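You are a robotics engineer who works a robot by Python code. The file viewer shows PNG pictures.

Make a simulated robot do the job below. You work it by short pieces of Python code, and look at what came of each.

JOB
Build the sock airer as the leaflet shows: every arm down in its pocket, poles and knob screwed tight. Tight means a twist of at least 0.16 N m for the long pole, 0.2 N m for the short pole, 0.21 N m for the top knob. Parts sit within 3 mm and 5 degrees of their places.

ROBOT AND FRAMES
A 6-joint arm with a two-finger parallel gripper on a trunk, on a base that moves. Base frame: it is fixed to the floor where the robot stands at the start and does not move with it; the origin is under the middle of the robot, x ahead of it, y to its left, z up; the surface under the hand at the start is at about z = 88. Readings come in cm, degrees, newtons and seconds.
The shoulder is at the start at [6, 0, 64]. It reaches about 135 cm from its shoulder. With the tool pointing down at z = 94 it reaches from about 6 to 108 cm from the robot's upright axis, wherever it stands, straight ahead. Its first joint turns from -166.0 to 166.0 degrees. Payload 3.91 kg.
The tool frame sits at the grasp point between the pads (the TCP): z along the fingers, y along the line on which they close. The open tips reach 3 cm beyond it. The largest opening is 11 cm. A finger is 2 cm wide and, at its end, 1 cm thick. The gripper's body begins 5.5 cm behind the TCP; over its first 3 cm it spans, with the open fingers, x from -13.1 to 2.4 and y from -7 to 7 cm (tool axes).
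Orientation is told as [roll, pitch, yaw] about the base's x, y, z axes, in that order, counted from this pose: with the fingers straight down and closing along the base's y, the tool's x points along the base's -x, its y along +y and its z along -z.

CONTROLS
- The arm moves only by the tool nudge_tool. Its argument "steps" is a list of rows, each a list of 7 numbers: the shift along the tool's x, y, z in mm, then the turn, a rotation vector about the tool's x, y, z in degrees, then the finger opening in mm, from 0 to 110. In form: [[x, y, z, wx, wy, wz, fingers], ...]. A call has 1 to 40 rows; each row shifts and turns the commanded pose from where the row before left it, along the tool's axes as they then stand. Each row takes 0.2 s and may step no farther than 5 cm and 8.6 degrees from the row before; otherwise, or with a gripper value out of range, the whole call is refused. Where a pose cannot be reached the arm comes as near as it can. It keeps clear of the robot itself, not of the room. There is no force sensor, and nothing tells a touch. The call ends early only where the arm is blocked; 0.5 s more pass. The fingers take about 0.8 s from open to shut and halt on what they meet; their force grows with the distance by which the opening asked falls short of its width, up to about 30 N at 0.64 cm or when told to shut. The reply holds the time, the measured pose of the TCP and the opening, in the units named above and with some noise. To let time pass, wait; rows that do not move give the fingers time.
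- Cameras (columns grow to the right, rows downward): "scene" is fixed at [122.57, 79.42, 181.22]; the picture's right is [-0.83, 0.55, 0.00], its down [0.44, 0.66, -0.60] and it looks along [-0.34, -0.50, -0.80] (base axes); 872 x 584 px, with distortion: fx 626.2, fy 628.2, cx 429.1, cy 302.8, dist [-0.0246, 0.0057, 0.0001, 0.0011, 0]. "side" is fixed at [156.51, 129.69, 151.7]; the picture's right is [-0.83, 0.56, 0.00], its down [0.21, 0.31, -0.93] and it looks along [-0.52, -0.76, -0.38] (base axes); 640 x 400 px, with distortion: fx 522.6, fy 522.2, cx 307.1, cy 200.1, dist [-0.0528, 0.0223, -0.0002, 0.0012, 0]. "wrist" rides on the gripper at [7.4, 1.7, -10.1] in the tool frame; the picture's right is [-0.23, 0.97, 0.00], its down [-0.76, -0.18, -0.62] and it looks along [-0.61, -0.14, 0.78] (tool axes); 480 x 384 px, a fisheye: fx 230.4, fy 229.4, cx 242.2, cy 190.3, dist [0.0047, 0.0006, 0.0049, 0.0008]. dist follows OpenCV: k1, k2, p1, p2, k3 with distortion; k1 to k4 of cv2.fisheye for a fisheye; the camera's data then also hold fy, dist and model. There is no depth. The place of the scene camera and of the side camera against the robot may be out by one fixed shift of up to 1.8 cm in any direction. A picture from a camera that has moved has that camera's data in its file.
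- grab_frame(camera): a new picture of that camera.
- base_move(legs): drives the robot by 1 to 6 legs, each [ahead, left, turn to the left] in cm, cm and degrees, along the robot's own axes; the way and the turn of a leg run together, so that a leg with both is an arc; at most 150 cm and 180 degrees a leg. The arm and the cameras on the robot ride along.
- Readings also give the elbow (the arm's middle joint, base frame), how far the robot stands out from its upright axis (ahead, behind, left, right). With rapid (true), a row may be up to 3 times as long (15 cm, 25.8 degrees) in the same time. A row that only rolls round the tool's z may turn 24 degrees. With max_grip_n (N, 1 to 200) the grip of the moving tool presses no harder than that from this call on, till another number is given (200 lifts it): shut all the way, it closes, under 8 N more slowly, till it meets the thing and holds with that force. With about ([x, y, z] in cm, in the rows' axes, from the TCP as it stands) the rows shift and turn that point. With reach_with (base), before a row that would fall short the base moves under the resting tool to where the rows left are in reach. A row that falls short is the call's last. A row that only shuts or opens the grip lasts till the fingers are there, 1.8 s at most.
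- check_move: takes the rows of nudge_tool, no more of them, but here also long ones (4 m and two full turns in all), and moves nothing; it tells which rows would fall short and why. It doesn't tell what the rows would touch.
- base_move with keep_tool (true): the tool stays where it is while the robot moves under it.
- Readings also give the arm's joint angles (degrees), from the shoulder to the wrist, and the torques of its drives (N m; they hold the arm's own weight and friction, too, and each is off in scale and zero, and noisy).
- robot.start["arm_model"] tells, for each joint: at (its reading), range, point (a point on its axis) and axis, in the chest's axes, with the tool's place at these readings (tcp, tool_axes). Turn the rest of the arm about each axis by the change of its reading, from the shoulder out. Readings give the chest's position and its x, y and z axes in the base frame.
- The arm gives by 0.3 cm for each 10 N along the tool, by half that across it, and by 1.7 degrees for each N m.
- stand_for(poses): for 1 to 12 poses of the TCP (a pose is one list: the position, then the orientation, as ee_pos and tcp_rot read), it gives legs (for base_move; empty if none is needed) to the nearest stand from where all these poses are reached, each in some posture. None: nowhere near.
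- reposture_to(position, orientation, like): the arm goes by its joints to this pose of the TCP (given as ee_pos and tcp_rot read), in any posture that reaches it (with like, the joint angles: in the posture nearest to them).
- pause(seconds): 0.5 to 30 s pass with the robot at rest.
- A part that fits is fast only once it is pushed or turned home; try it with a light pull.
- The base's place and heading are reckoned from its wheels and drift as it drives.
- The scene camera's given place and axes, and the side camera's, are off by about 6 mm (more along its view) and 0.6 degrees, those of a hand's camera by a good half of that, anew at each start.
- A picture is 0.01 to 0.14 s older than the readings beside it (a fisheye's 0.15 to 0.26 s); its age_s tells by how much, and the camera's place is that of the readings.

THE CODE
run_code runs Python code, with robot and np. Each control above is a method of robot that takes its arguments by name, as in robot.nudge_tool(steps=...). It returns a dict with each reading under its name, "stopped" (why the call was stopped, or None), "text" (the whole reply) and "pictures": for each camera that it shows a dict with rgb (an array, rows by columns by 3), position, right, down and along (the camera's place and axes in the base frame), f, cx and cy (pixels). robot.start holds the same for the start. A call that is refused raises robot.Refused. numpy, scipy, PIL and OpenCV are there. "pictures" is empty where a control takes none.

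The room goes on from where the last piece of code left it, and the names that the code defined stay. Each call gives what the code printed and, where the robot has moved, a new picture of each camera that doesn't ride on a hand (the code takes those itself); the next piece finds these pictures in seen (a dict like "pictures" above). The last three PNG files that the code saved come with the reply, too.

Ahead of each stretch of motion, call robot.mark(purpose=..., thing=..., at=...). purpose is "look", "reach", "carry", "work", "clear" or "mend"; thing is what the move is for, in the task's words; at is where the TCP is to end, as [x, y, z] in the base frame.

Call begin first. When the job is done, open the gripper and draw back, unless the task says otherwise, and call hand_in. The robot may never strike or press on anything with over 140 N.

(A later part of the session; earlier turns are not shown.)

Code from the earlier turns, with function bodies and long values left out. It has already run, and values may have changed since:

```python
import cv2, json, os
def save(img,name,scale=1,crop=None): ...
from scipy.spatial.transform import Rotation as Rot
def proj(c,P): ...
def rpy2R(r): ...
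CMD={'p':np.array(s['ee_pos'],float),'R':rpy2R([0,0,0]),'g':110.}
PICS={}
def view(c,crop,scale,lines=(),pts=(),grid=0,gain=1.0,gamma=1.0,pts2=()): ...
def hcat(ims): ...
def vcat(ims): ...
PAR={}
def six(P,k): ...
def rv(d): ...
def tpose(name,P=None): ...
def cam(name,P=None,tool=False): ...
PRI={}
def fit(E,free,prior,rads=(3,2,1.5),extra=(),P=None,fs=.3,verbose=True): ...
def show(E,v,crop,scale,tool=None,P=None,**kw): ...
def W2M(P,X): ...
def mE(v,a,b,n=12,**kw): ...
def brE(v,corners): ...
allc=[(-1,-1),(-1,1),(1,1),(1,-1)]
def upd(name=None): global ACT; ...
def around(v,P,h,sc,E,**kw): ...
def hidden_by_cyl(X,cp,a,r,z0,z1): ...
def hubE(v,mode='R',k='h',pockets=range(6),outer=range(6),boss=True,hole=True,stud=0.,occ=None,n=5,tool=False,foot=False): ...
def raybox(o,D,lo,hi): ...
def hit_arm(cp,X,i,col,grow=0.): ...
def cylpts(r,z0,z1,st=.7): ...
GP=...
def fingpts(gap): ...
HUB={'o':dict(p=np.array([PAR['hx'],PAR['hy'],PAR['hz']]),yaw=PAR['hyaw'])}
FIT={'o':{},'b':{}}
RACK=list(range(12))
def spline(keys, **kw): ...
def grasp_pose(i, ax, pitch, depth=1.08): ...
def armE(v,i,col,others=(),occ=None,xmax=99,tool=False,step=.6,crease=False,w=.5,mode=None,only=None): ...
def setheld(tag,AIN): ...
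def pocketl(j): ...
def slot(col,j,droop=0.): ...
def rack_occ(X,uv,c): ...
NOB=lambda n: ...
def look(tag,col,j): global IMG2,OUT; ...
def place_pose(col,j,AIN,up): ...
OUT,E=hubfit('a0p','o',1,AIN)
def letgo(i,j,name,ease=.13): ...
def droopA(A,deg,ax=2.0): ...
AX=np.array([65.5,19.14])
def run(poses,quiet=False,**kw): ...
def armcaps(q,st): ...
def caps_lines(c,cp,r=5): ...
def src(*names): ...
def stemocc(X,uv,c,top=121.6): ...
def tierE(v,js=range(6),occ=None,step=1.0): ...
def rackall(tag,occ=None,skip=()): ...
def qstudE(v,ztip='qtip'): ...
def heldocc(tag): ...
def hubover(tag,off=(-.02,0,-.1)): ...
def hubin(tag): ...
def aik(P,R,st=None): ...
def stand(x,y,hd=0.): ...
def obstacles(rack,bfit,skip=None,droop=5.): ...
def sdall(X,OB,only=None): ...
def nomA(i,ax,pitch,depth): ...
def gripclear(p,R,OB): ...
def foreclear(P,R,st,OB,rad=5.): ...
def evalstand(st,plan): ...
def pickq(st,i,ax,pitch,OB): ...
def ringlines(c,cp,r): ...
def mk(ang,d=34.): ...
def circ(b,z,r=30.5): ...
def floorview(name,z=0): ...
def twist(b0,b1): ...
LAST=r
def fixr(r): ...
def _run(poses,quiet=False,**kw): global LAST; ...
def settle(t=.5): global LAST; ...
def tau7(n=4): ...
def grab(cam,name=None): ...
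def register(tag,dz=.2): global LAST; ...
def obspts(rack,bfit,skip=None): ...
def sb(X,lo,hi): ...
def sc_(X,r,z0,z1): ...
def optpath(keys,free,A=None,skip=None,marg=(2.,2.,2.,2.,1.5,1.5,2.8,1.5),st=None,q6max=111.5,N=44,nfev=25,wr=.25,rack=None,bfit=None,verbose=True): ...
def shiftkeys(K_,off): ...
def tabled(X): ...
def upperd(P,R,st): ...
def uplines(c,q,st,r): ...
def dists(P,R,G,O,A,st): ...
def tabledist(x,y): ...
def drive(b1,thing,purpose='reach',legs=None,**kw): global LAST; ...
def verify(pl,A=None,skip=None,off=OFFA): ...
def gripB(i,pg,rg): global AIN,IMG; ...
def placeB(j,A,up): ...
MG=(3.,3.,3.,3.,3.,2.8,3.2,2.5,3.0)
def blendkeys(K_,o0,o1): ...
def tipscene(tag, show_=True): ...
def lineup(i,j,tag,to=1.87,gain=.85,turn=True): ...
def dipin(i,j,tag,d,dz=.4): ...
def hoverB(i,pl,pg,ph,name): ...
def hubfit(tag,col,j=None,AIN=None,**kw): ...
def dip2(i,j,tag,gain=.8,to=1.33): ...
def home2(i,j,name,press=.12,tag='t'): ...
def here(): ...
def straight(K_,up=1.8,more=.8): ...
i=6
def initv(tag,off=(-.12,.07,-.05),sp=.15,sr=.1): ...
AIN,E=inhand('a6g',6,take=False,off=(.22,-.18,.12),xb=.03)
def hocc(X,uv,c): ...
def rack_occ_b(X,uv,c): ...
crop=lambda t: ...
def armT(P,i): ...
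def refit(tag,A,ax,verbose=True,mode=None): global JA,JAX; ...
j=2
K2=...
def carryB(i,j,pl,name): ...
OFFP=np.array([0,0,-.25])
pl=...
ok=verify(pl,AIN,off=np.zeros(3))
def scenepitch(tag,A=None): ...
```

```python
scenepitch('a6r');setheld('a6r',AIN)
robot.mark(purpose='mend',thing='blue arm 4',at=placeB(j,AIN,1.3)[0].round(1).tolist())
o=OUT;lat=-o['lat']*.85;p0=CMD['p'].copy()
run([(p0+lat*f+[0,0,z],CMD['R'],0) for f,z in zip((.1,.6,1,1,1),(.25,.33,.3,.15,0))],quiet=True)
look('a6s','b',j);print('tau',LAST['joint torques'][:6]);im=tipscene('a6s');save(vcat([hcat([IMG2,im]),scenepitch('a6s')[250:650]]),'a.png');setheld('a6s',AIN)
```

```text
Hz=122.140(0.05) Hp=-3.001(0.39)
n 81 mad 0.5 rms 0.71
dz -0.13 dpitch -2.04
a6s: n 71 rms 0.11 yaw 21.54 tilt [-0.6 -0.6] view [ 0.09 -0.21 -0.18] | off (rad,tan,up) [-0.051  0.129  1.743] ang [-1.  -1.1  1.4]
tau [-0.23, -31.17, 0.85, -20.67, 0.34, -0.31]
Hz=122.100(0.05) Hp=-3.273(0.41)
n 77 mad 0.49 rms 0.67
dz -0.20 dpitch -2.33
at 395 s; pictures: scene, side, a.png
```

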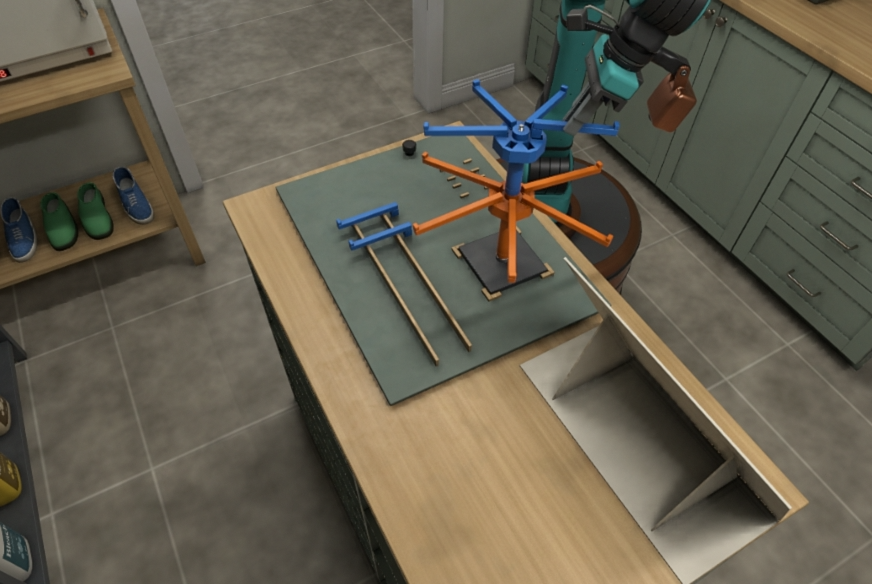

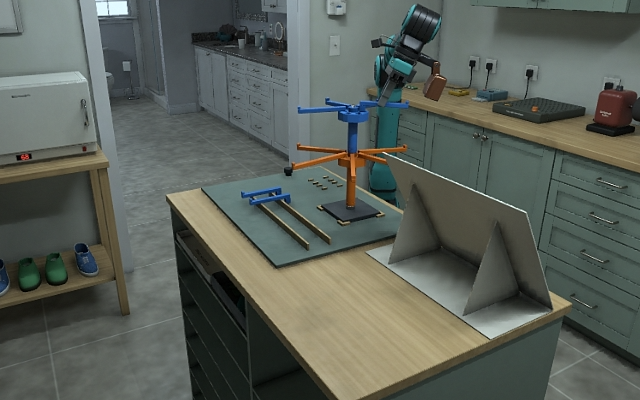

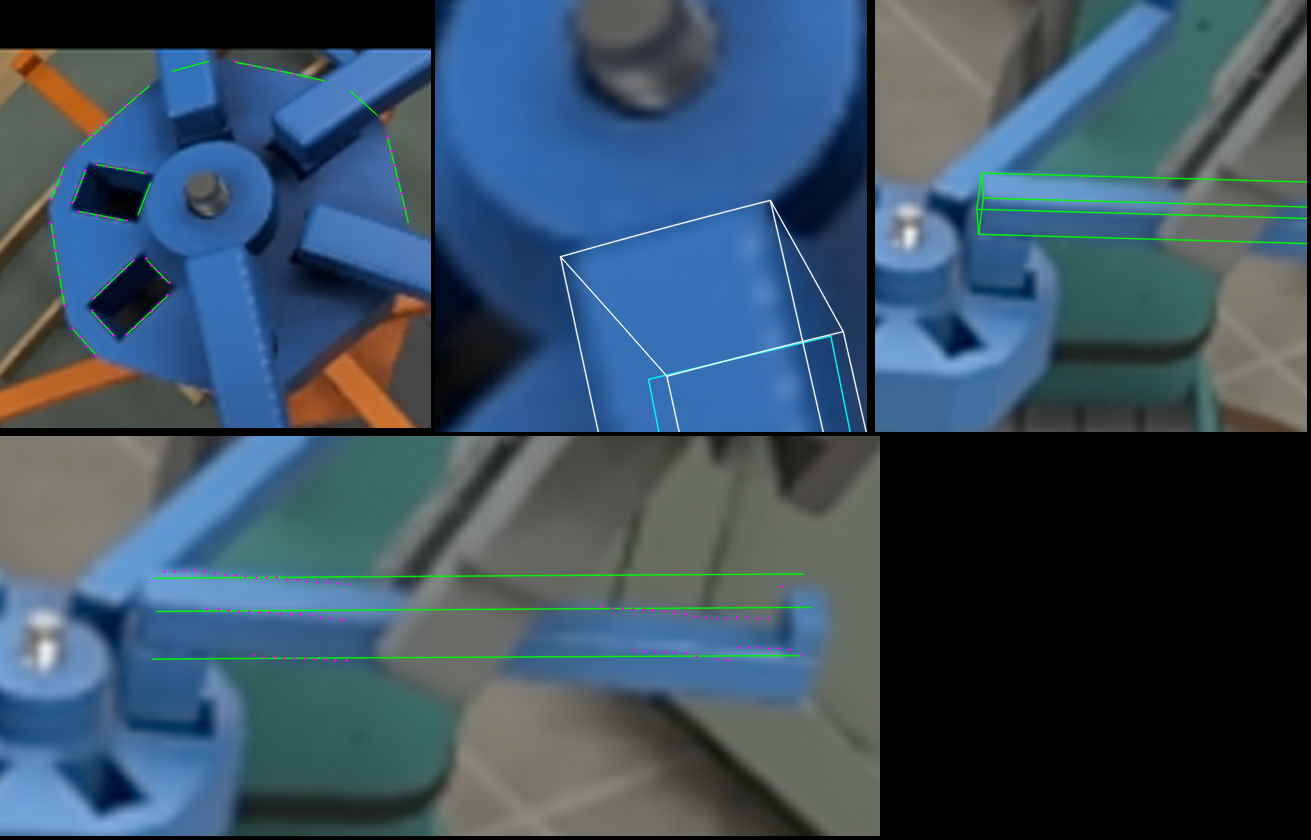

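```python
for deg in(2.5,3.5):
    A_=droopA(AIN,deg,5.5);im=scenepitch('a6s',A_)
save(im[250:650],'a.png')
A1,E1=refit('a6s',droopA(AIN,3,5.5),5.5,mode='B')
save(hcat([show(E1,'a6s',(195,45,255,125),7,gamma=.8),view(cam('a6q'),(195,45,255,125),7,gamma=.8)]),'b.png')
```

```text
Hz=122.350(0.04) Hp=2.670(0.29)
n 110 mad 0.25 rms 0.47
dz -0.19 dpitch 1.11
Hz=122.349(0.04) Hp=2.658(0.29)
n 112 mad 0.26 rms 0.47
dz -0.28 dpitch 0.10
Jx=0.047(0.03) Jy=0.029(0.02) Jz=-0.045(0.05) Jt=-0.168(0.30) Jp=-1.070(0.86)
n 81 mad 0.33 rms 0.58
at 395 s; pictures: a.png, b.png
```

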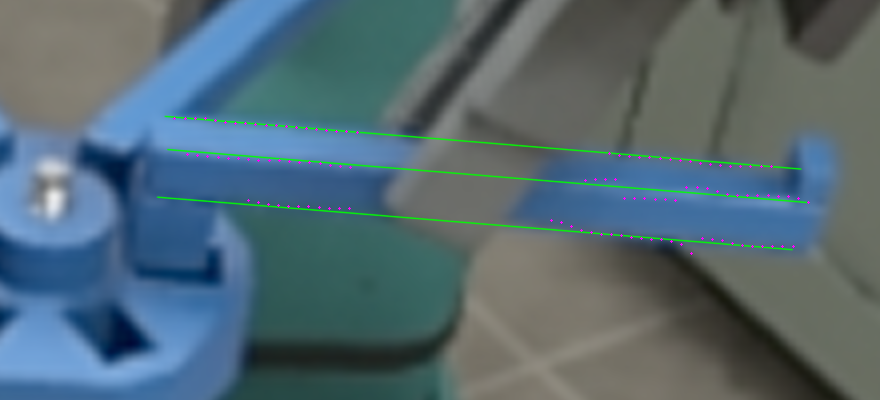

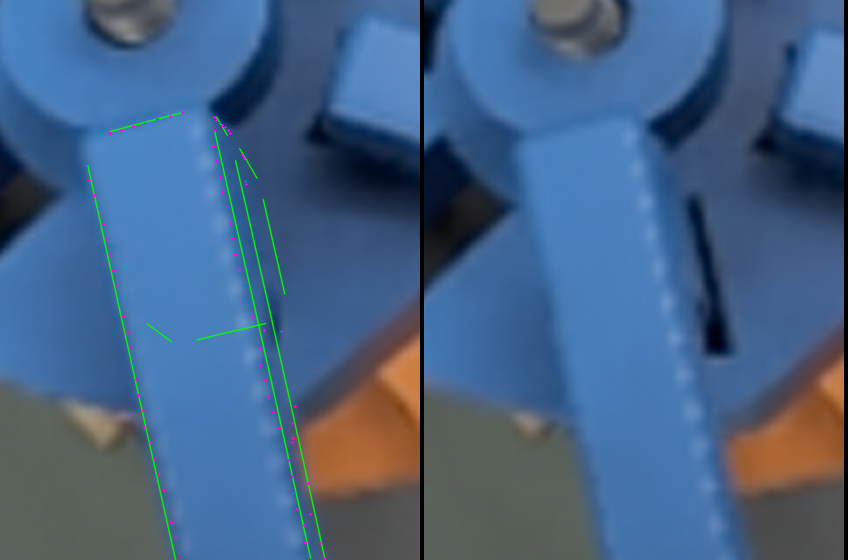

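```python
_armT3=armT
def armT(P,i):
    if i=='K':
        pin,Rin=_armT3(P,'J');pt_,Rt_=tpose(KTAG,P);return pt_+Rt_@pin,Rt_@Rin
    return _armT3(P,i)
def stereo(tag,A,ax,j,sdp=1.5,sdz=.15):
    global JA,JAX,KTAG
    JA,JAX,KTAG=A,ax,tag;PAR.update(Jx=0.,Jy=0.,Jz=0.,Jt=0.,Jp=0.);v='S_'+tag;keep={k:PAR[k] for k in('s3','s4','s5')}
    pr=dict(Jx=(0,.1),Jy=(0,.025),Jz=(0,sdz),Jt=(0,.4),Jp=(0,sdp));pt_,Rt_=tpose(tag);h=HUB['b']
    PAR.update(hx=h['p'][0],hy=h['p'][1],hz=h['p'][2],hyaw=h['yaw'],ha=h['tilt'][0],hbb=h['tilt'][1])
    def grip(X,uv,c,hub=False):
        m=np.zeros(c['rgb'].shape[:2],np.uint8)
        for Y in [GP['body'],GP['box'][GP['box'][:,0]<-9],fingpts(12)]:cv2.fillConvexPoly(m,cv2.convexHull(np.round(proj(c,Y@Rt_.T+pt_)).astype(np.int32)),1)
        m=cv2.dilate(m,np.ones((3,3),np.uint8));return m[uv[:,1].round().astype(int).clip(0,583),uv[:,0].round().astype(int).clip(0,871)]>0
    def occh(X,uv,c):
        cp=c['position'];b=grip(X,uv,c)|np.isfinite(hit_arm(cp,X,'K','b',.15))
        for k in FIT['b']:
            ps,Rs=slot('b',k,4.);b|=np.isfinite(raybox((cp-ps)@Rs,(X-cp)@Rs,(-.3,-.85,-1.4),(14,.85,.2)))
        return b
    Eh=hubE(v,'B',pockets=[k for k in range(6) if k not in FIT['b'] and k!=j],hole=False,boss=True,stud=.9,occ=occh,n=5,foot=True)
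    fit(Eh,['s3','s4','s5'],{k:(keep[k],.15) for k in keep},rads=(2,1.2),verbose=False)
    Es=armE(v,'K','b',occ=lambda X,uv,c:grip(X,uv,c)|(X[:,2]<119.75),step=.2,crease=True,mode='B',only=lambda n:n[2:4] in('bx','tz','bz'))
    Ew=armE(tag,'J','b',xmax=ax-1.2,crease=False,step=.15,tool=True,only=lambda n:n[2:] in('bx11','bx01','bx10','bx00','by01'),mode='B',w=.4)
    fit(Es+Ew,list(pr),pr,rads=(2,1.2));A2=armT(PAR,'J');p,R=armT(PAR,'K');ps,Rs=slot('b',j);tb=np.array([.8,0,-2.83])
    print('scene shift',[round(PAR[k]-keep[k],3) for k in keep],'e',Rs.T@((p+R@tb)-(ps+Rs@tb)),'ang',np.degrees(Rot.from_matrix(Rs.T@R).as_rotvec()).round(1))
    im=hcat([around(v,p+R@[3,0,-1],45,9,Eh+Es,gamma=.7,lines=[(l,(0,255,255)) for l,*_ in [(x if isinstance(x,tuple) else (x,)) for x in pocketl(j)]]),show(Ew,tag,(195,40,255,130),9,gamma=.8)])
    PAR.update(keep);return A2,im
AIN0=AIN
A2,im=stereo('a6s',droopA(AIN,3.3,5.5),5.5,j);save(im,'a.png')
```

```text
Jx=0.028(0.03) Jy=0.006(0.02) Jz=-0.300(0.02) Jt=-0.224(0.27) Jp=0.169(0.31)
n 184 mad 0.3 rms 0.49
scene shift [0.005, -0.006, 0.016] e [-0.176  0.151  1.727] ang [-1.1  2.3  1.1]
at 395 s; pictures: a.png
```

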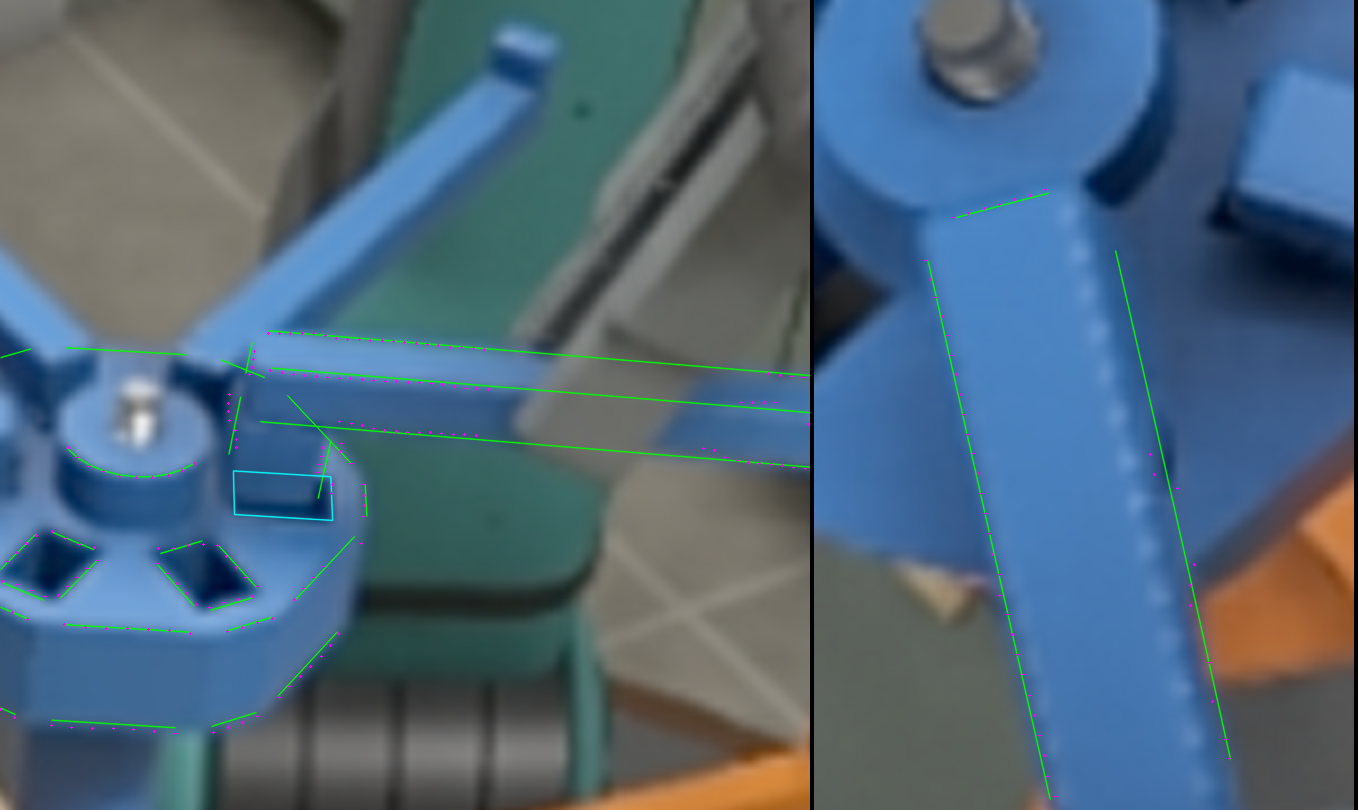

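```python
AIN=A2
def remeasure(tag,j):
    global OUT
    setheld(tag,AIN);ps,Rs=slot('b',j);p,R=armT(PAR,'H');tb=np.array([.8,0,-2.83]);e=Rs.T@((p+R@tb)-(ps+Rs@tb))
    OUT=dict(e=e,lat=Rs@[e[0],e[1],0],ang=np.degrees(Rot.from_matrix(Rs.T@R).as_rotvec()),Rs=Rs,rms=0,tb=p+R@tb);upd(tag)
remeasure('a6s',j);o=OUT;p0=CMD['p'].copy();R0_=CMD['R'];piv=o['tb']-(ACT[0]-p0)
w=o['Rs']@np.array([0,-2.6,-1.0]);lat=-o['lat']+np.array([0,-.04,0])
pl=[(piv+rv(w*f)@(p0-piv)+lat*f+[0,0,z],rv(w*f)@R0_,0) for f,z in zip((0,.15,.6,1,1),(.25,.48,.52,.5,.45))]
run(pl,quiet=True);look('a6u','b',j);print('tau',LAST['joint torques'][:6]);save(hcat([IMG2,tipscene('a6u')]),'a.png')
```

```text
a6u: n 68 rms 0.13 yaw 21.55 tilt [-0.7 -1.5] view [ 0.12 -0.26 -0.18] | off (rad,tan,up) [ 0.066 -0.022  1.918] ang [-0.4 -0.1  0.2]
tau [-0.47, -35.77, 1.62, -24.21, -0.48, -0.33]
at 397 s; pictures: scene, side, a.png
```

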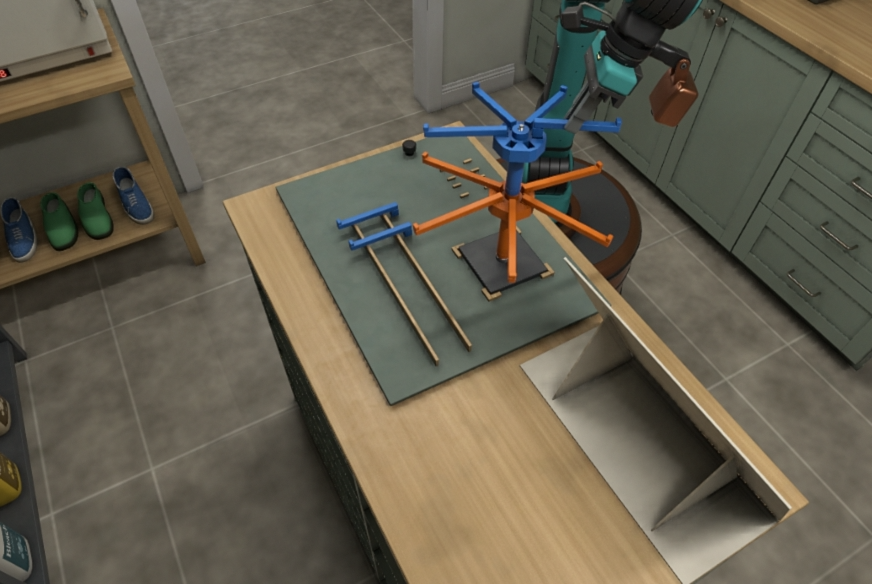

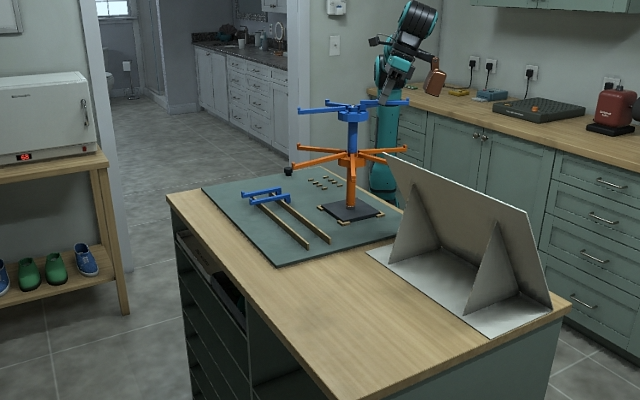

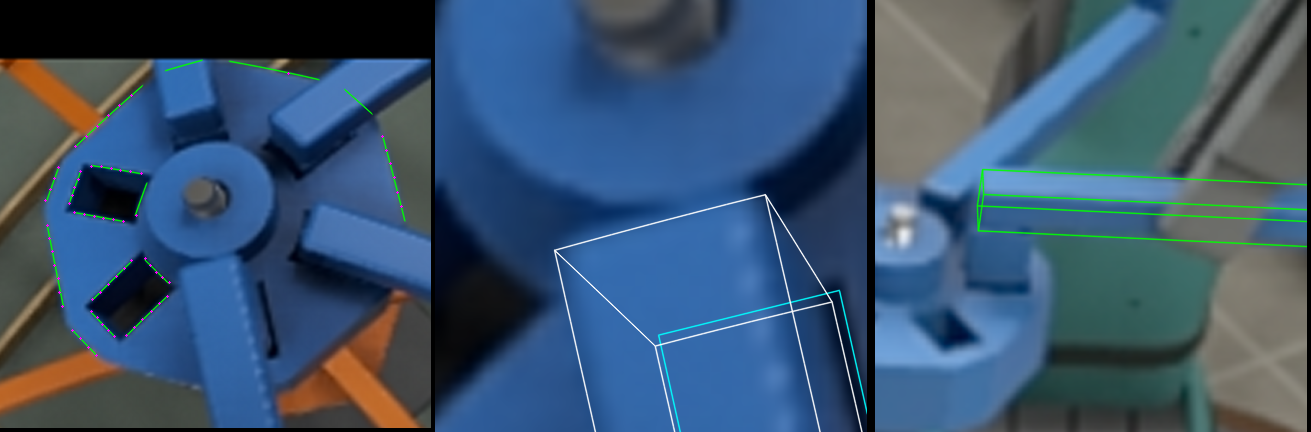

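```python
robot.mark(purpose='carry',thing='blue arm 4',at=placeB(j,AIN,0)[0].round(1).tolist())
dip2(i,j,'v',gain=.4,to=1.42)
```

```text
a6v: n 67 rms 0.14 yaw 21.26 tilt [-0.5 -2.4] view [ 0.07 -0.22 -0.14] | off (rad,tan,up) [0.105 0.065 1.26 ] ang [0.2 0.7 0.5]
tau [-0.52, -35.91, 1.22, -23.77, -0.45, -0.13]
at 399 s; pictures: scene, side, a.png
```

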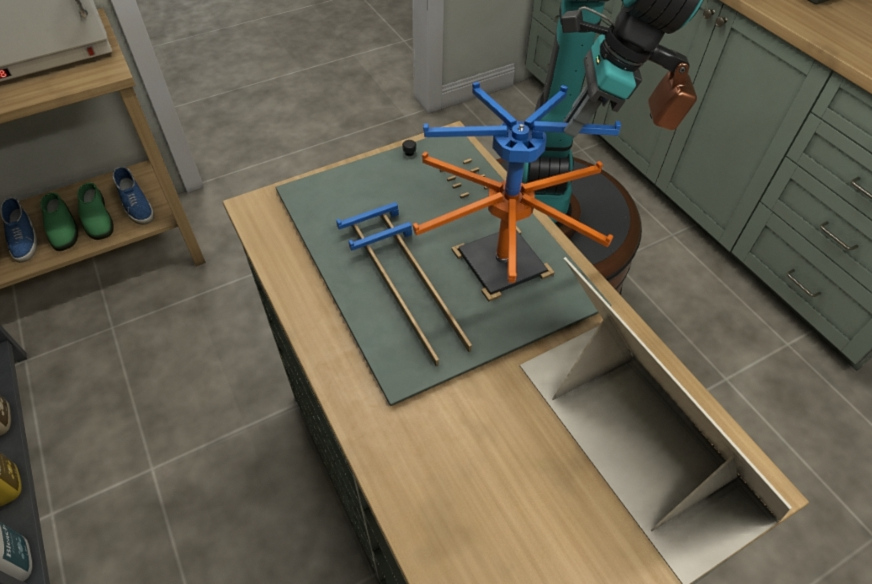

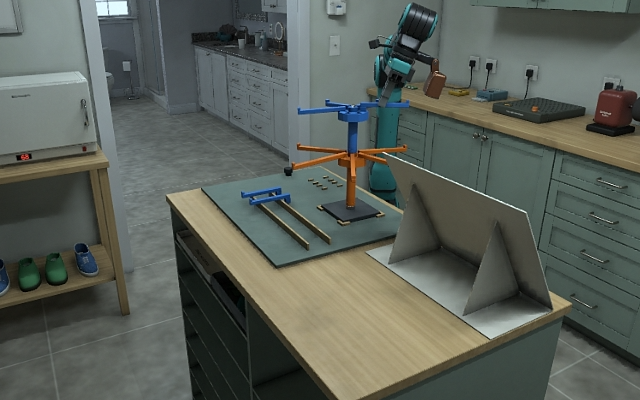

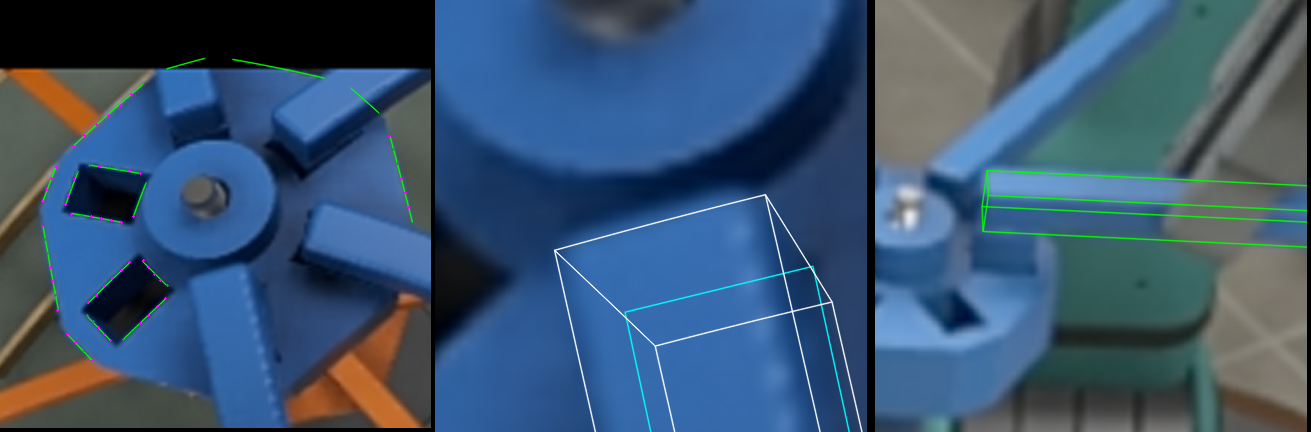

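```python
print(home2(i,j,'blue arm 4'))
```

```text
a6t: n 64 rms 0.12 yaw 20.28 tilt [-1.6 -1.4] view [ 0.09 -0.12 -0.25] | off (rad,tan,up) [ 0.122  0.025 -0.032] ang [ 0.2 -0.8  1.3]
tau [0.3, -33.73, -0.15, -23.64]
True
at 400 s; pictures: scene, side, a.png
```

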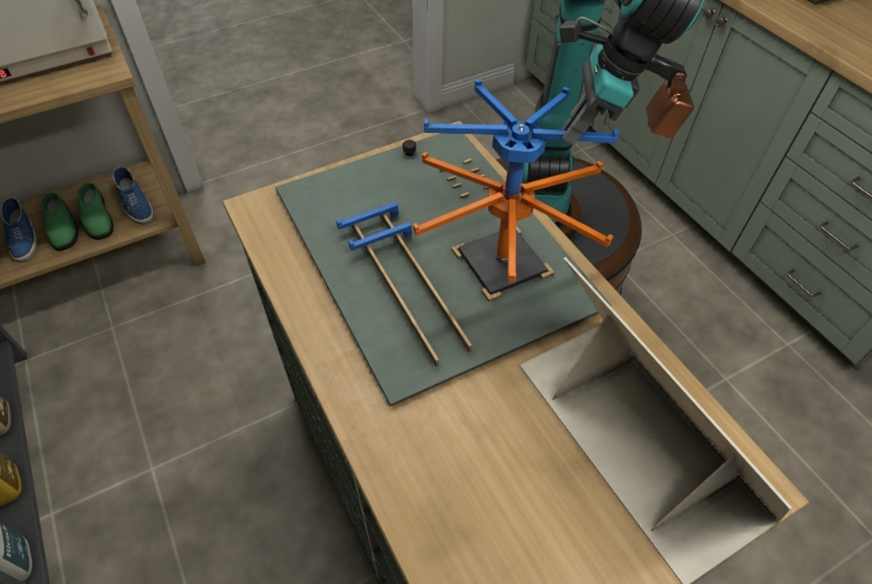

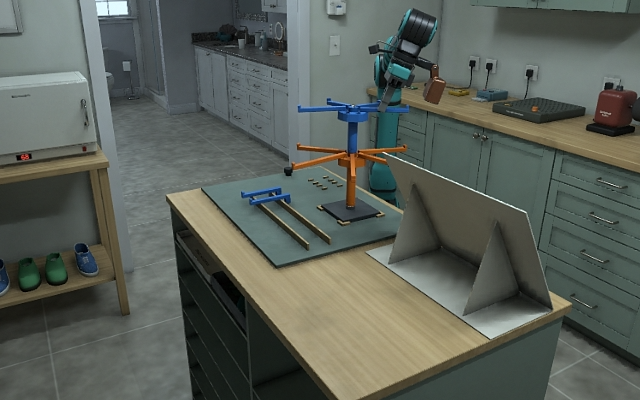

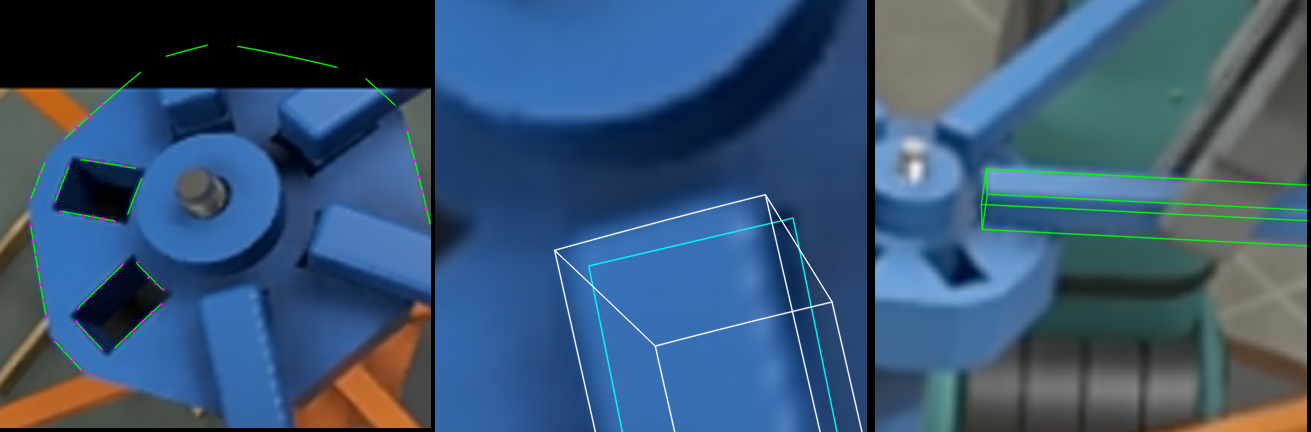

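```python
sv=dict(HUB['b']);HUB['b']['tilt']=np.array([-1.6,-2.0]);HUB['b']['yaw']=22
OB=obstacles([],[2,3,4,5])
for i_,j_,opts_ in((9,1,((5.5,5,2.5),(5.9,5,2.5),(5.9,5,2.0),(6.3,3,2.5),(5.5,7,2.5),(5.5,8,2.6))),(11,0,((2,0,1.08),(2,5,1.08),(5.5,0,2.4),(5.0,0,2.4),(5.0,3,2.5),(2,-5,1.08),(2,-3,1.08)))):
    for ax,pitch,dep in opts_:
        pg,rg=grasp_pose(i_,ax,pitch,dep);R=rpy2R(rg);D,Q=dists(pg+np.array([[0,0,0],[0,0,3.]]),np.tile(R,(2,1,1)),np.full(2,22.),obspts([9,11],[2,3,4,5],i_),None,LAST);D=D.min(0)
        pt,r=place_pose('b',j_,nomA(i_,ax,pitch,dep),2.25);Q2=aik(pt,rpy2R(r))[0][0]
        print(i_,ax,pitch,dep,'cam %.1f (pts %.1f) fing %.1f fore %.1f floor %.1f'%(D[3],min(gripclear(pg+[0,0,z],R,OB)[0] for z in(0,1.5,3)),D[4],D[6],D[7]),'q6 %.1f'%Q2[5])
HUB['b'].update(sv)
```

```text
9 5.5 5 2.5 cam 1.2 (pts 1.0) fing 0.8 fore 2.6 floor 0.6 q6 111.6
9 5.9 5 2.5 cam 1.6 (pts 1.4) fing 1.2 fore 2.7 floor 0.6 q6 111.8
9 5.9 5 2.0 cam 1.5 (pts 1.4) fing 1.1 fore 2.8 floor 1.1 q6 112.5
9 6.3 3 2.5 cam 1.4 (pts 1.3) fing 1.5 fore 2.6 floor 0.6 q6 110.1
9 5.5 7 2.5 cam 1.7 (pts 1.5) fing 0.8 fore 2.9 floor 0.6 q6 113.4
9 5.5 8 2.6 cam 1.9 (pts 1.7) fing 0.8 fore 3.0 floor 0.5 q6 114.2
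11 2 0 1.08 cam 1.6 (pts 2.0) fing 0.2 fore 4.1 floor 2.0 q6 108.2
11 2 5 1.08 cam 1.1 (pts 1.6) fing 0.2 fore 5.3 floor 2.0 q6 113.9
11 5.5 0 2.4 cam 1.3 (pts 1.3) fing 0.8 fore 5.5 floor 0.7 q6 107.9
11 5.0 0 2.4 cam 1.1 (pts 1.3) fing 0.3 fore 5.1 floor 0.7 q6 107.7
11 5.0 3 2.5 cam 1.4 (pts 1.5) fing 0.3 fore 6.0 floor 0.6 q6 111.1
11 2 -5 1.08 cam 2.2 (pts 2.0) fing 0.3 fore 3.1 floor 2.0 q6 102.7
11 2 -3 1.08 cam 1.9 (pts 2.2) fing 0.3 fore 3.5 floor 2.0 q6 104.9
at 400 s; pictures: none, as the robot has not moved
```

```python
letgo(i,j,'blue arm 4',ease=.08);HUB['b']['tilt']=np.array([-1.6,-2.0])
i=9;ax,pitch,dep=5.9,5,2.35
pg,rg=grasp_pose(i,ax,pitch,dep);ph=pg+[0,0,2.95];h=here();pa=ACT[0].copy();print(h,pg,pa-CMD['p'])
K1,D,Q=optpath([(pa,h[1],23),(pa+[0,0,1.8],h[1],23),(pa+[0,0,3.8],h[1],23),(np.array([68,24,128.]),np.array([0,12,115.]),23),(np.array([84,10,123.]),np.array([0,0,60.]),23),(np.array([90,0,110.]),np.array([0,3,15.]),22),(ph+[3,-1,4],rg,22),(ph,rg,22)],[3,4,5,6],skip=i,marg=MG,nfev=18,wr=.2,N=56,q6max=112)
print(np.c_[D,Q[:,4:]][::3].round(1))
OFFRK=np.array([0,-.1,.0])
pl=spline(blendkeys(K1,pa-CMD['p'],OFFRK),v=3.6,w=8.3,ein=(.3,.55),eout=(.7,.5,.3,.12));ok=verify(pl,skip=i,off=OFFRK);print(ok)
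```

```text
(array([ 58.726,  24.709, 122.592]), array([ -2.272,  21.297, 141.409]), 23) [82.47   2.19  93.137] [ 0.012 -0.281 -0.05 ]
keys [([70.7, 19.9, 128.4], [-6.0, 1.0, 96.0]), ([83.7, 12.4, 122.9], [0.0, -0.0, 62.0]), ([88.0, 6.3, 113.8], [0.0, 5.0, 39.0]), ([86.3, 3.2, 104.8], [2.0, 7.0, 16.0])]
body 3.76@39 box 4.79@0 flange 4.83@55 cam 1.60@55 fing 0.18@0 held 9.00@0 fore 2.75@55 floor 3.71@55 upper 13.09@39 | q6 112.0 q5 -22,2 q7 -96,23 len 62
[[  5.7   4.8   9.9  13.1   0.2   9.   14.5  30.1  22.4 -21.8 102.1 -94.3]
 [  6.8   5.6  11.   14.2   0.5   9.   15.2  31.2  22.3 -21.9 103.3 -94.7]
 [  7.7   6.3  11.9  15.1   1.2   9.   15.7  32.1  22.2 -22.  104.3 -95.2]
 [  8.5   6.9  12.7  15.8   1.8   9.   16.   32.8  22.1 -22.1 105.2 -95.5]
 [  9.2   7.3  13.4  16.2   2.3   9.   16.1  33.5  21.9 -21.3 106.5 -94.4]
 [ 10.3   7.8  14.6  16.2   2.7   9.   15.5  34.2  21.2 -18.4 108.8 -89.8]
 [ 11.3   9.   15.7  16.4   3.1   9.   14.6  34.9  20.2 -13.4 111.1 -81. ]
 [ 11.3  11.8  15.7  16.8   3.1   9.   13.8  35.3  18.9  -8.1 112.  -69.7]
 [ 10.6  12.7  15.3  16.3   3.7   9.   13.2  34.9  17.6  -4.7 111.8 -59.5]
 [ 10.3  13.   15.1  15.    3.5   9.   12.6  33.6  16.1  -2.7 111.8 -50.8]
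 [  9.   14.6  13.4  12.8   3.2   9.   10.1  31.7  14.7  -1.5 111.9 -43.3]
 [  6.9  14.4  11.4  11.    3.2   9.    8.2  29.4  13.7  -0.8 111.1 -36.4]
 [  4.8  14.1   9.7   9.3   4.8   9.    6.9  26.7  13.2  -0.9 109.6 -30.2]
 [  3.8  13.2   8.4   7.7   6.4   9.    6.   23.7  13.1  -1.2 107.7 -24.3]
 [  4.6  12.9   7.8   6.4   7.7   9.    5.3  20.7  13.3  -0.9 105.5 -18. ]
 [  5.5  12.7   7.9   5.4   8.7   9.    4.9  17.7  13.7  -0.2 102.8 -11.5]
 [  6.1  12.4   7.3   4.9   9.2   9.    4.5  14.6  14.4   0.8  99.2  -4.1]
 [  7.   12.9   5.9   5.5   8.5   9.    3.7  10.5  15.5   1.6  93.9   5.7]
 [  7.5  10.2   5.2   2.6   4.    9.    2.9   5.6  16.7   2.   87.2  18. ]]
clear 24 rows: {'fing-fitb2': (0.27, 0)}
body 3.78@14 box 5.62@0 flange 4.83@23 cam 1.60@23 fing 0.40@0 held 9.00@0 fore 2.75@23 floor 3.71@23 upper 13.08@14 | q6 112.1 q7 -95,23
True
at 402 s; pictures: scene, side
```

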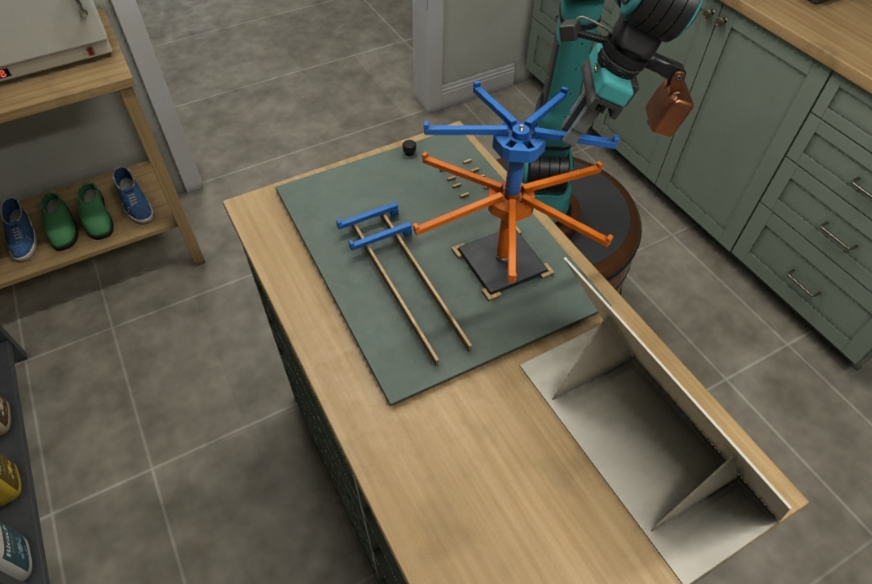

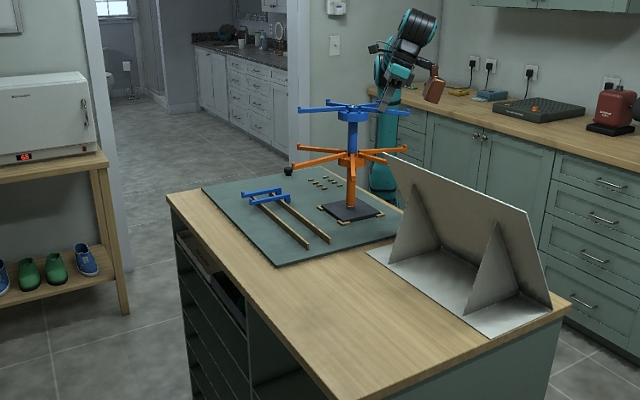

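```python
def railE(v,occ=None,y0=-22,y1=14.5):
    E=[];cp=W2M(PAR,cam(v)['position'])[0]
    for k in(0,1):
        for sg in(1,-1):
            # the silhouette edge on top; on the side facing the camera the crease is weak, so it is left out unless the view is steep
            far=(PAR[f'rx{k}']+sg*PAR['rw']-cp[0])*sg>-1.
            if not far:continue
            def vis(X,uv,c):
                b=rack_occ(X,uv,c)
                for j_ in PICS[v].get('rack',RACK):b|=np.isfinite(hit_arm(c['position'],X,j_,'b',.35))
                return ~b
            E.append(mE(v,lambda P,k=k,sg=sg:(P[f'rx{k}']+sg*P['rw'],y0,P['rz']),lambda P,k=k,sg=sg:(P[f'rx{k}']+sg*P['rw'],y1,P['rz']),60,name='rail',mode='or',vis=vis,thr=4))
    return E
PAR.update(rx0=16.1,rx1=22.2,rw=.25,rz=91.28);E=[]
for v,rk in(('a1h',[1,3,4,6,9,11]),('a3h',[3,4,6,9,11]),('a4h',[4,6,9,11]),('a6h',[6,9,11]),('regA',[1,3,4,6,9,11]),('regA2',[1,3,4,6,9,11])):
    PICS[v]['rack']=rk;E+=railE(v)
fit(E,['rx0','rx1','rw','rz'],{'rz':(91.28,.05)},rads=(5,3,1.5))
print(hoverB(i,pl,pg,ph,'blue arm 5'))
def rackview2(tag,i,incl,off,zsd=.12):
    fr=initv(tag,off,sp=.3);PRI[f'v_{tag}_2']=(off[2],zsd);E=[];PICS[tag]['rack']=list(RACK)
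    for j_ in RACK:
        if j_!=i or incl:E+=armE(tag,j_,'b',[k for k in RACK if k!=j_],xmax=12,crease=True,only=NOB,occ=rack_occ,step=.4)
    Eb=brE(tag,allc)
    for o in Eb:o['vis']=lambda X,uv,c:~rack_occ(X,uv,c)&~hidden_by_cyl(X,c['position'],HUB['o']['p'],1.7,90,105)
    E+=Eb+railE(tag);use=fit(E,fr,PRI,rads=(5,3,1.5),verbose=False);upd(tag)
    allr=np.concatenate([o['res'] for o in use]);print(f"{tag}: n {len(allr)} rms {allr.std():.2f} view {six(PAR,f'v_{tag}_')[:3]}",end=' ');return E
E=rackview2('a9h',9,True,(0,0,0));print(ACT[0]-ph);save(show(E,'a9h',(0,0,480,260),3),'a.png')
```

```text
rx0=15.868(0.01) rx1=22.297(0.02) rw=0.277(0.01) rz=91.323(0.04)
n 317 mad 0.2 rms 0.38
t 407.6 pos [82.44   2.199 96.4  ] rot [-0.1   5.   -6.41] gap 2.29 | err [-0.03  -0.091  0.313] [-0.1   0.01  0.04]
   q [-5.1, 9.9, 0.0, 89.6, 1.9, 85.1, 22.9] tau [-1.07, -48.72, 1.16, -25.93, -0.05, -0.16, -0.1]
a9h: n 110 rms 0.56 view [ 0.09  -0.11   0.121] | hover err [ 0.06  -0.101  0.434] [-0.098  5.082 -6.324]
True
a9h: n 227 rms 0.42 view [ 0.071 -0.108  0.106] [ 0.041 -0.099  0.419]
at 408 s; pictures: scene, side, a.png
```

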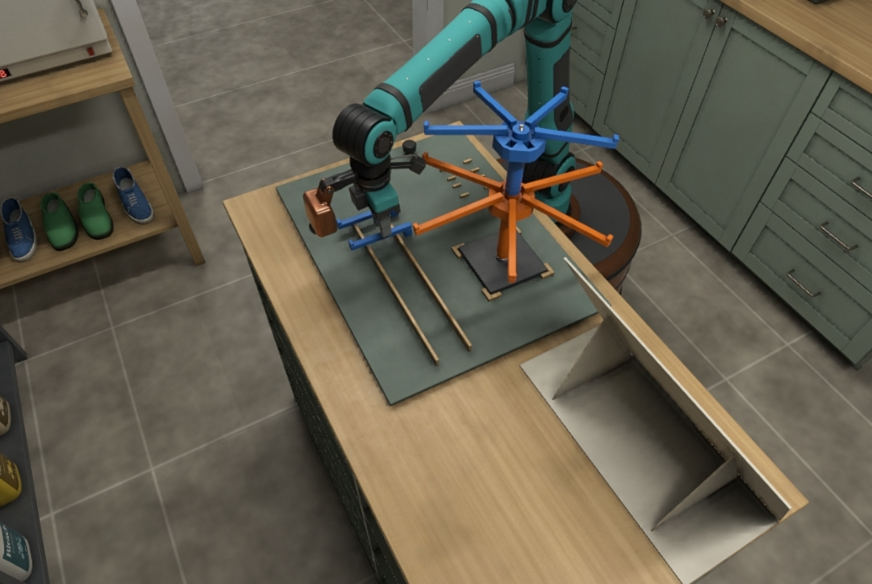

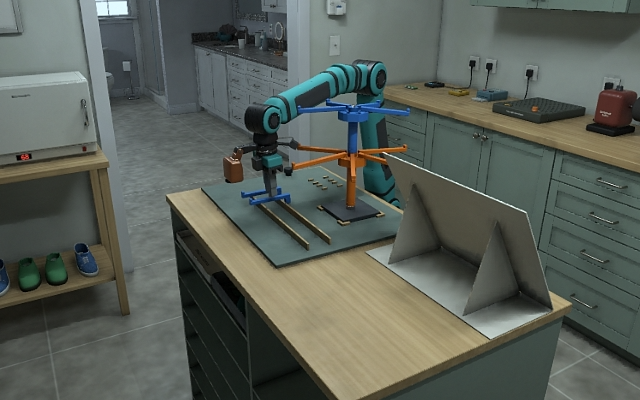

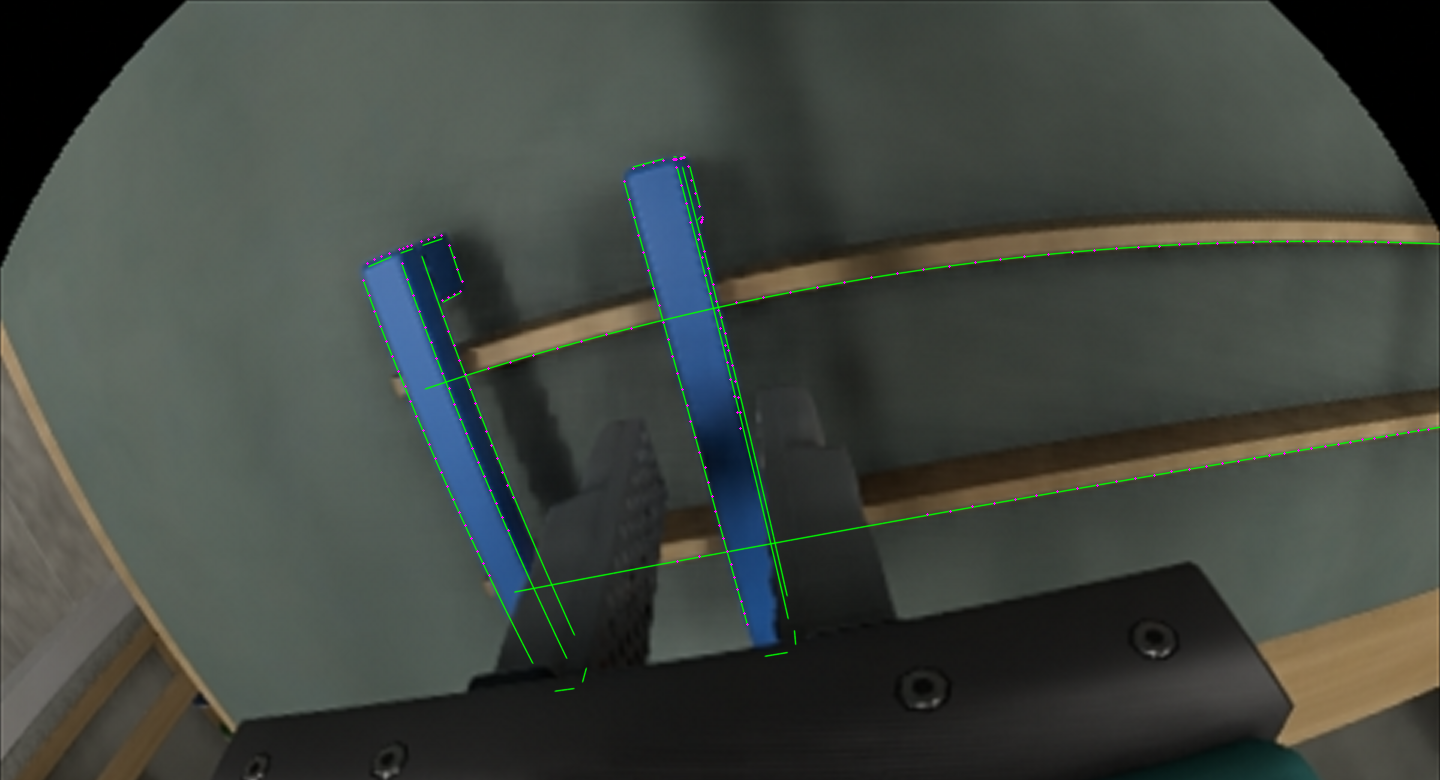

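```python
E=rackview2('a9h',9,True,(0.07,-.1,.1));fit(E,['a11x','a11y']+[f'v_a9h_{k}' for k in range(6)],PRI,rads=(2,1.5));upd('a9h')
def rackview(tag,i,incl,off=(0,0,0)):return rackview2(tag,i,incl,off)
OFFRK=ACT[0]-CMD['p'];print(OFFRK)
print(gripB(i,pg,rg),nomA(i,ax,pitch,dep)[0]);save(IMG,'a.png')
j=1;pt,r=placeB(j,AIN,2.25);pt=pt+slot('b',j)[1][:,0]*.15;print(pt,r);h=here();pa=ACT[0].copy()
K2,D,Q=optpath([(pa,h[1],0),(pa+[0,0,3.2],h[1],0),(np.array([88,0,102.]),np.array([0,5,0.]),0),(np.array([89,8,115.]),np.array([0,0,30.]),0),(np.array([80,24,124.]),np.array([0,-8,70.]),0),(pt+[1.5,1,2.2],r+[0,-3,0],0),(pt,r,0)],[2,3,4,5],A=AIN,skip=i,marg=MG,nfev=18,wr=.2,N=56,q6max=112.3)
print(np.c_[D,Q[:,4:]][::3].round(1))
OFFP=np.array([0.03,-.25,0])
pl=spline(blendkeys(K2,pa-CMD['p'],OFFP),v=3.6,w=8.3,ein=(.25,.45,.7),eout=(.7,.4,.15));ok=verify(pl,AIN,skip=i,off=(pa-CMD['p']+OFFP)/2);print(ok)
```

```text
a9h: n 227 rms 0.42 view [ 0.07  -0.106  0.111] a11x=12.582(0.03) a11y=-21.364(0.03)
n 227 mad 0.1 rms 0.29
[ 0.018 -0.192  0.455]
t 410.4 pos [82.43   2.209 92.9  ] rot [-0.2   5.2  -6.41] gap 1.09 | err [-0.022 -0.173  0.217] [-0.18  0.22  0.05]
   q [-5.0, 10.3, 0.0, 92.6, 1.9, 81.7, 22.7] tau [-0.44, -50.14, 1.3, -26.3, 0.04, -0.06, -0.16]
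a9g: n 142 rms 0.24 view [ 0.075 -0.164  0.277] | in hand [ 6.07  -0.059  1.323] from rack [6.118 0.157 1.327] [-179.8    5.2  180. ]
True [6.075 0.    1.26 ]
[ 66.52   27.206 123.909] [-1.515  3.02  81.887]
keys [([89.0, 1.9, 103.3], [3.0, 14.0, 1.0]), ([87.5, 11.4, 114.0], [0.0, 5.0, 32.0]), ([79.1, 22.9, 123.6], [-1.0, -2.0, 66.0]), ([69.6, 28.5, 127.6], [-3.0, -2.0, 87.0])]
body 5.92@0 box 5.53@0 flange 5.15@1 cam 1.45@2 fing 1.16@1 held -0.03@0 fore 2.96@2 floor 0.26@0 upper 12.18@22 | q6 112.3 q5 -3,5 q7 -42,23 len 57
[[  5.9   5.5   5.2   1.6   1.2  -0.    3.    0.3  16.9   2.   81.7  22.6]
 [  7.7   7.    5.3   1.6   1.7   1.5   3.    2.1  16.9   2.2  83.8  22.2]
 [  7.8   8.8   6.1   2.6   2.9   2.2   3.4   3.9  16.4   2.8  86.8  21.1]
 [  7.9  10.8   7.4   4.6   4.2   3.9   4.    5.9  15.6   3.8  90.6  19.3]
 [  8.2  13.    9.1   7.    6.1   6.1   4.8   8.   14.3   4.9  95.3  17. ]
 [  8.2  15.6  10.    6.3   8.4   8.5   5.   10.2  13.2   5.3  99.6  14.1]
 [  8.2  16.1  10.1   5.4  10.4   9.2   4.6  12.6  12.5   4.6 103.1  10.1]
 [  8.4  14.7   9.7   4.1   8.5   9.4   3.8  15.2  12.2   3.  105.4   4.8]
 [  7.4  13.6   8.    3.    6.8   8.1   3.3  17.9  12.3   1.2 106.6  -1.5]
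 [  6.4  13.6   7.3   3.4   5.2   6.7   3.6  20.5  12.5  -0.1 107.5  -8.1]
 [  6.3  14.1   8.    5.2   5.9   4.4   4.5  23.   12.9  -0.8 108.2 -14.7]
 [  7.6  15.8   9.9   7.7   7.4   2.8   6.1  25.5  13.4  -1.  108.8 -21.2]
 [  8.8  17.3  12.4  10.    8.1   3.3   7.9  27.7  13.8  -0.7 109.7 -27.3]
 [  9.6  15.9  14.   11.6   7.4   4.1   8.5  29.6  14.3  -0.5 110.5 -32.4]
 [ 10.4  15.5  15.   12.9   6.4   4.3   8.6  31.1  14.9  -0.4 111.4 -36.7]
 [ 11.1  16.   15.4  13.5   5.9   3.2   9.   32.3  15.6  -0.7 112.  -40.1]
 [ 11.5  16.4  15.5  13.6   5.6   2.7   9.7  32.7  16.3  -1.3 112.3 -42. ]
 [ 11.   15.7  15.   13.2   5.    2.2  10.2  32.4  17.2  -2.1 112.3 -42.2]
 [  9.7  14.   13.9  12.4   3.7   1.1  10.5  31.3  18.   -3.  112.2 -40.6]]
clear 20 rows: {'held-mat': (0.44, 0), 'held-hubb': (0.71, 19), 'fing-mat': (0.98, 0), 'held-fitb2': (1.01, 19), 'cam-fito5': (1.4, 0), 'held-stem': (1.59, 19)}
body 6.25@9 box 6.03@0 flange 5.15@0 cam 1.48@0 fing 1.17@0 held 0.59@0 fore 2.94@0 floor 0.88@0 upper 12.19@6 | q6 112.7 q7 -42,23
True
at 410 s; pictures: scene, side, a.png
```

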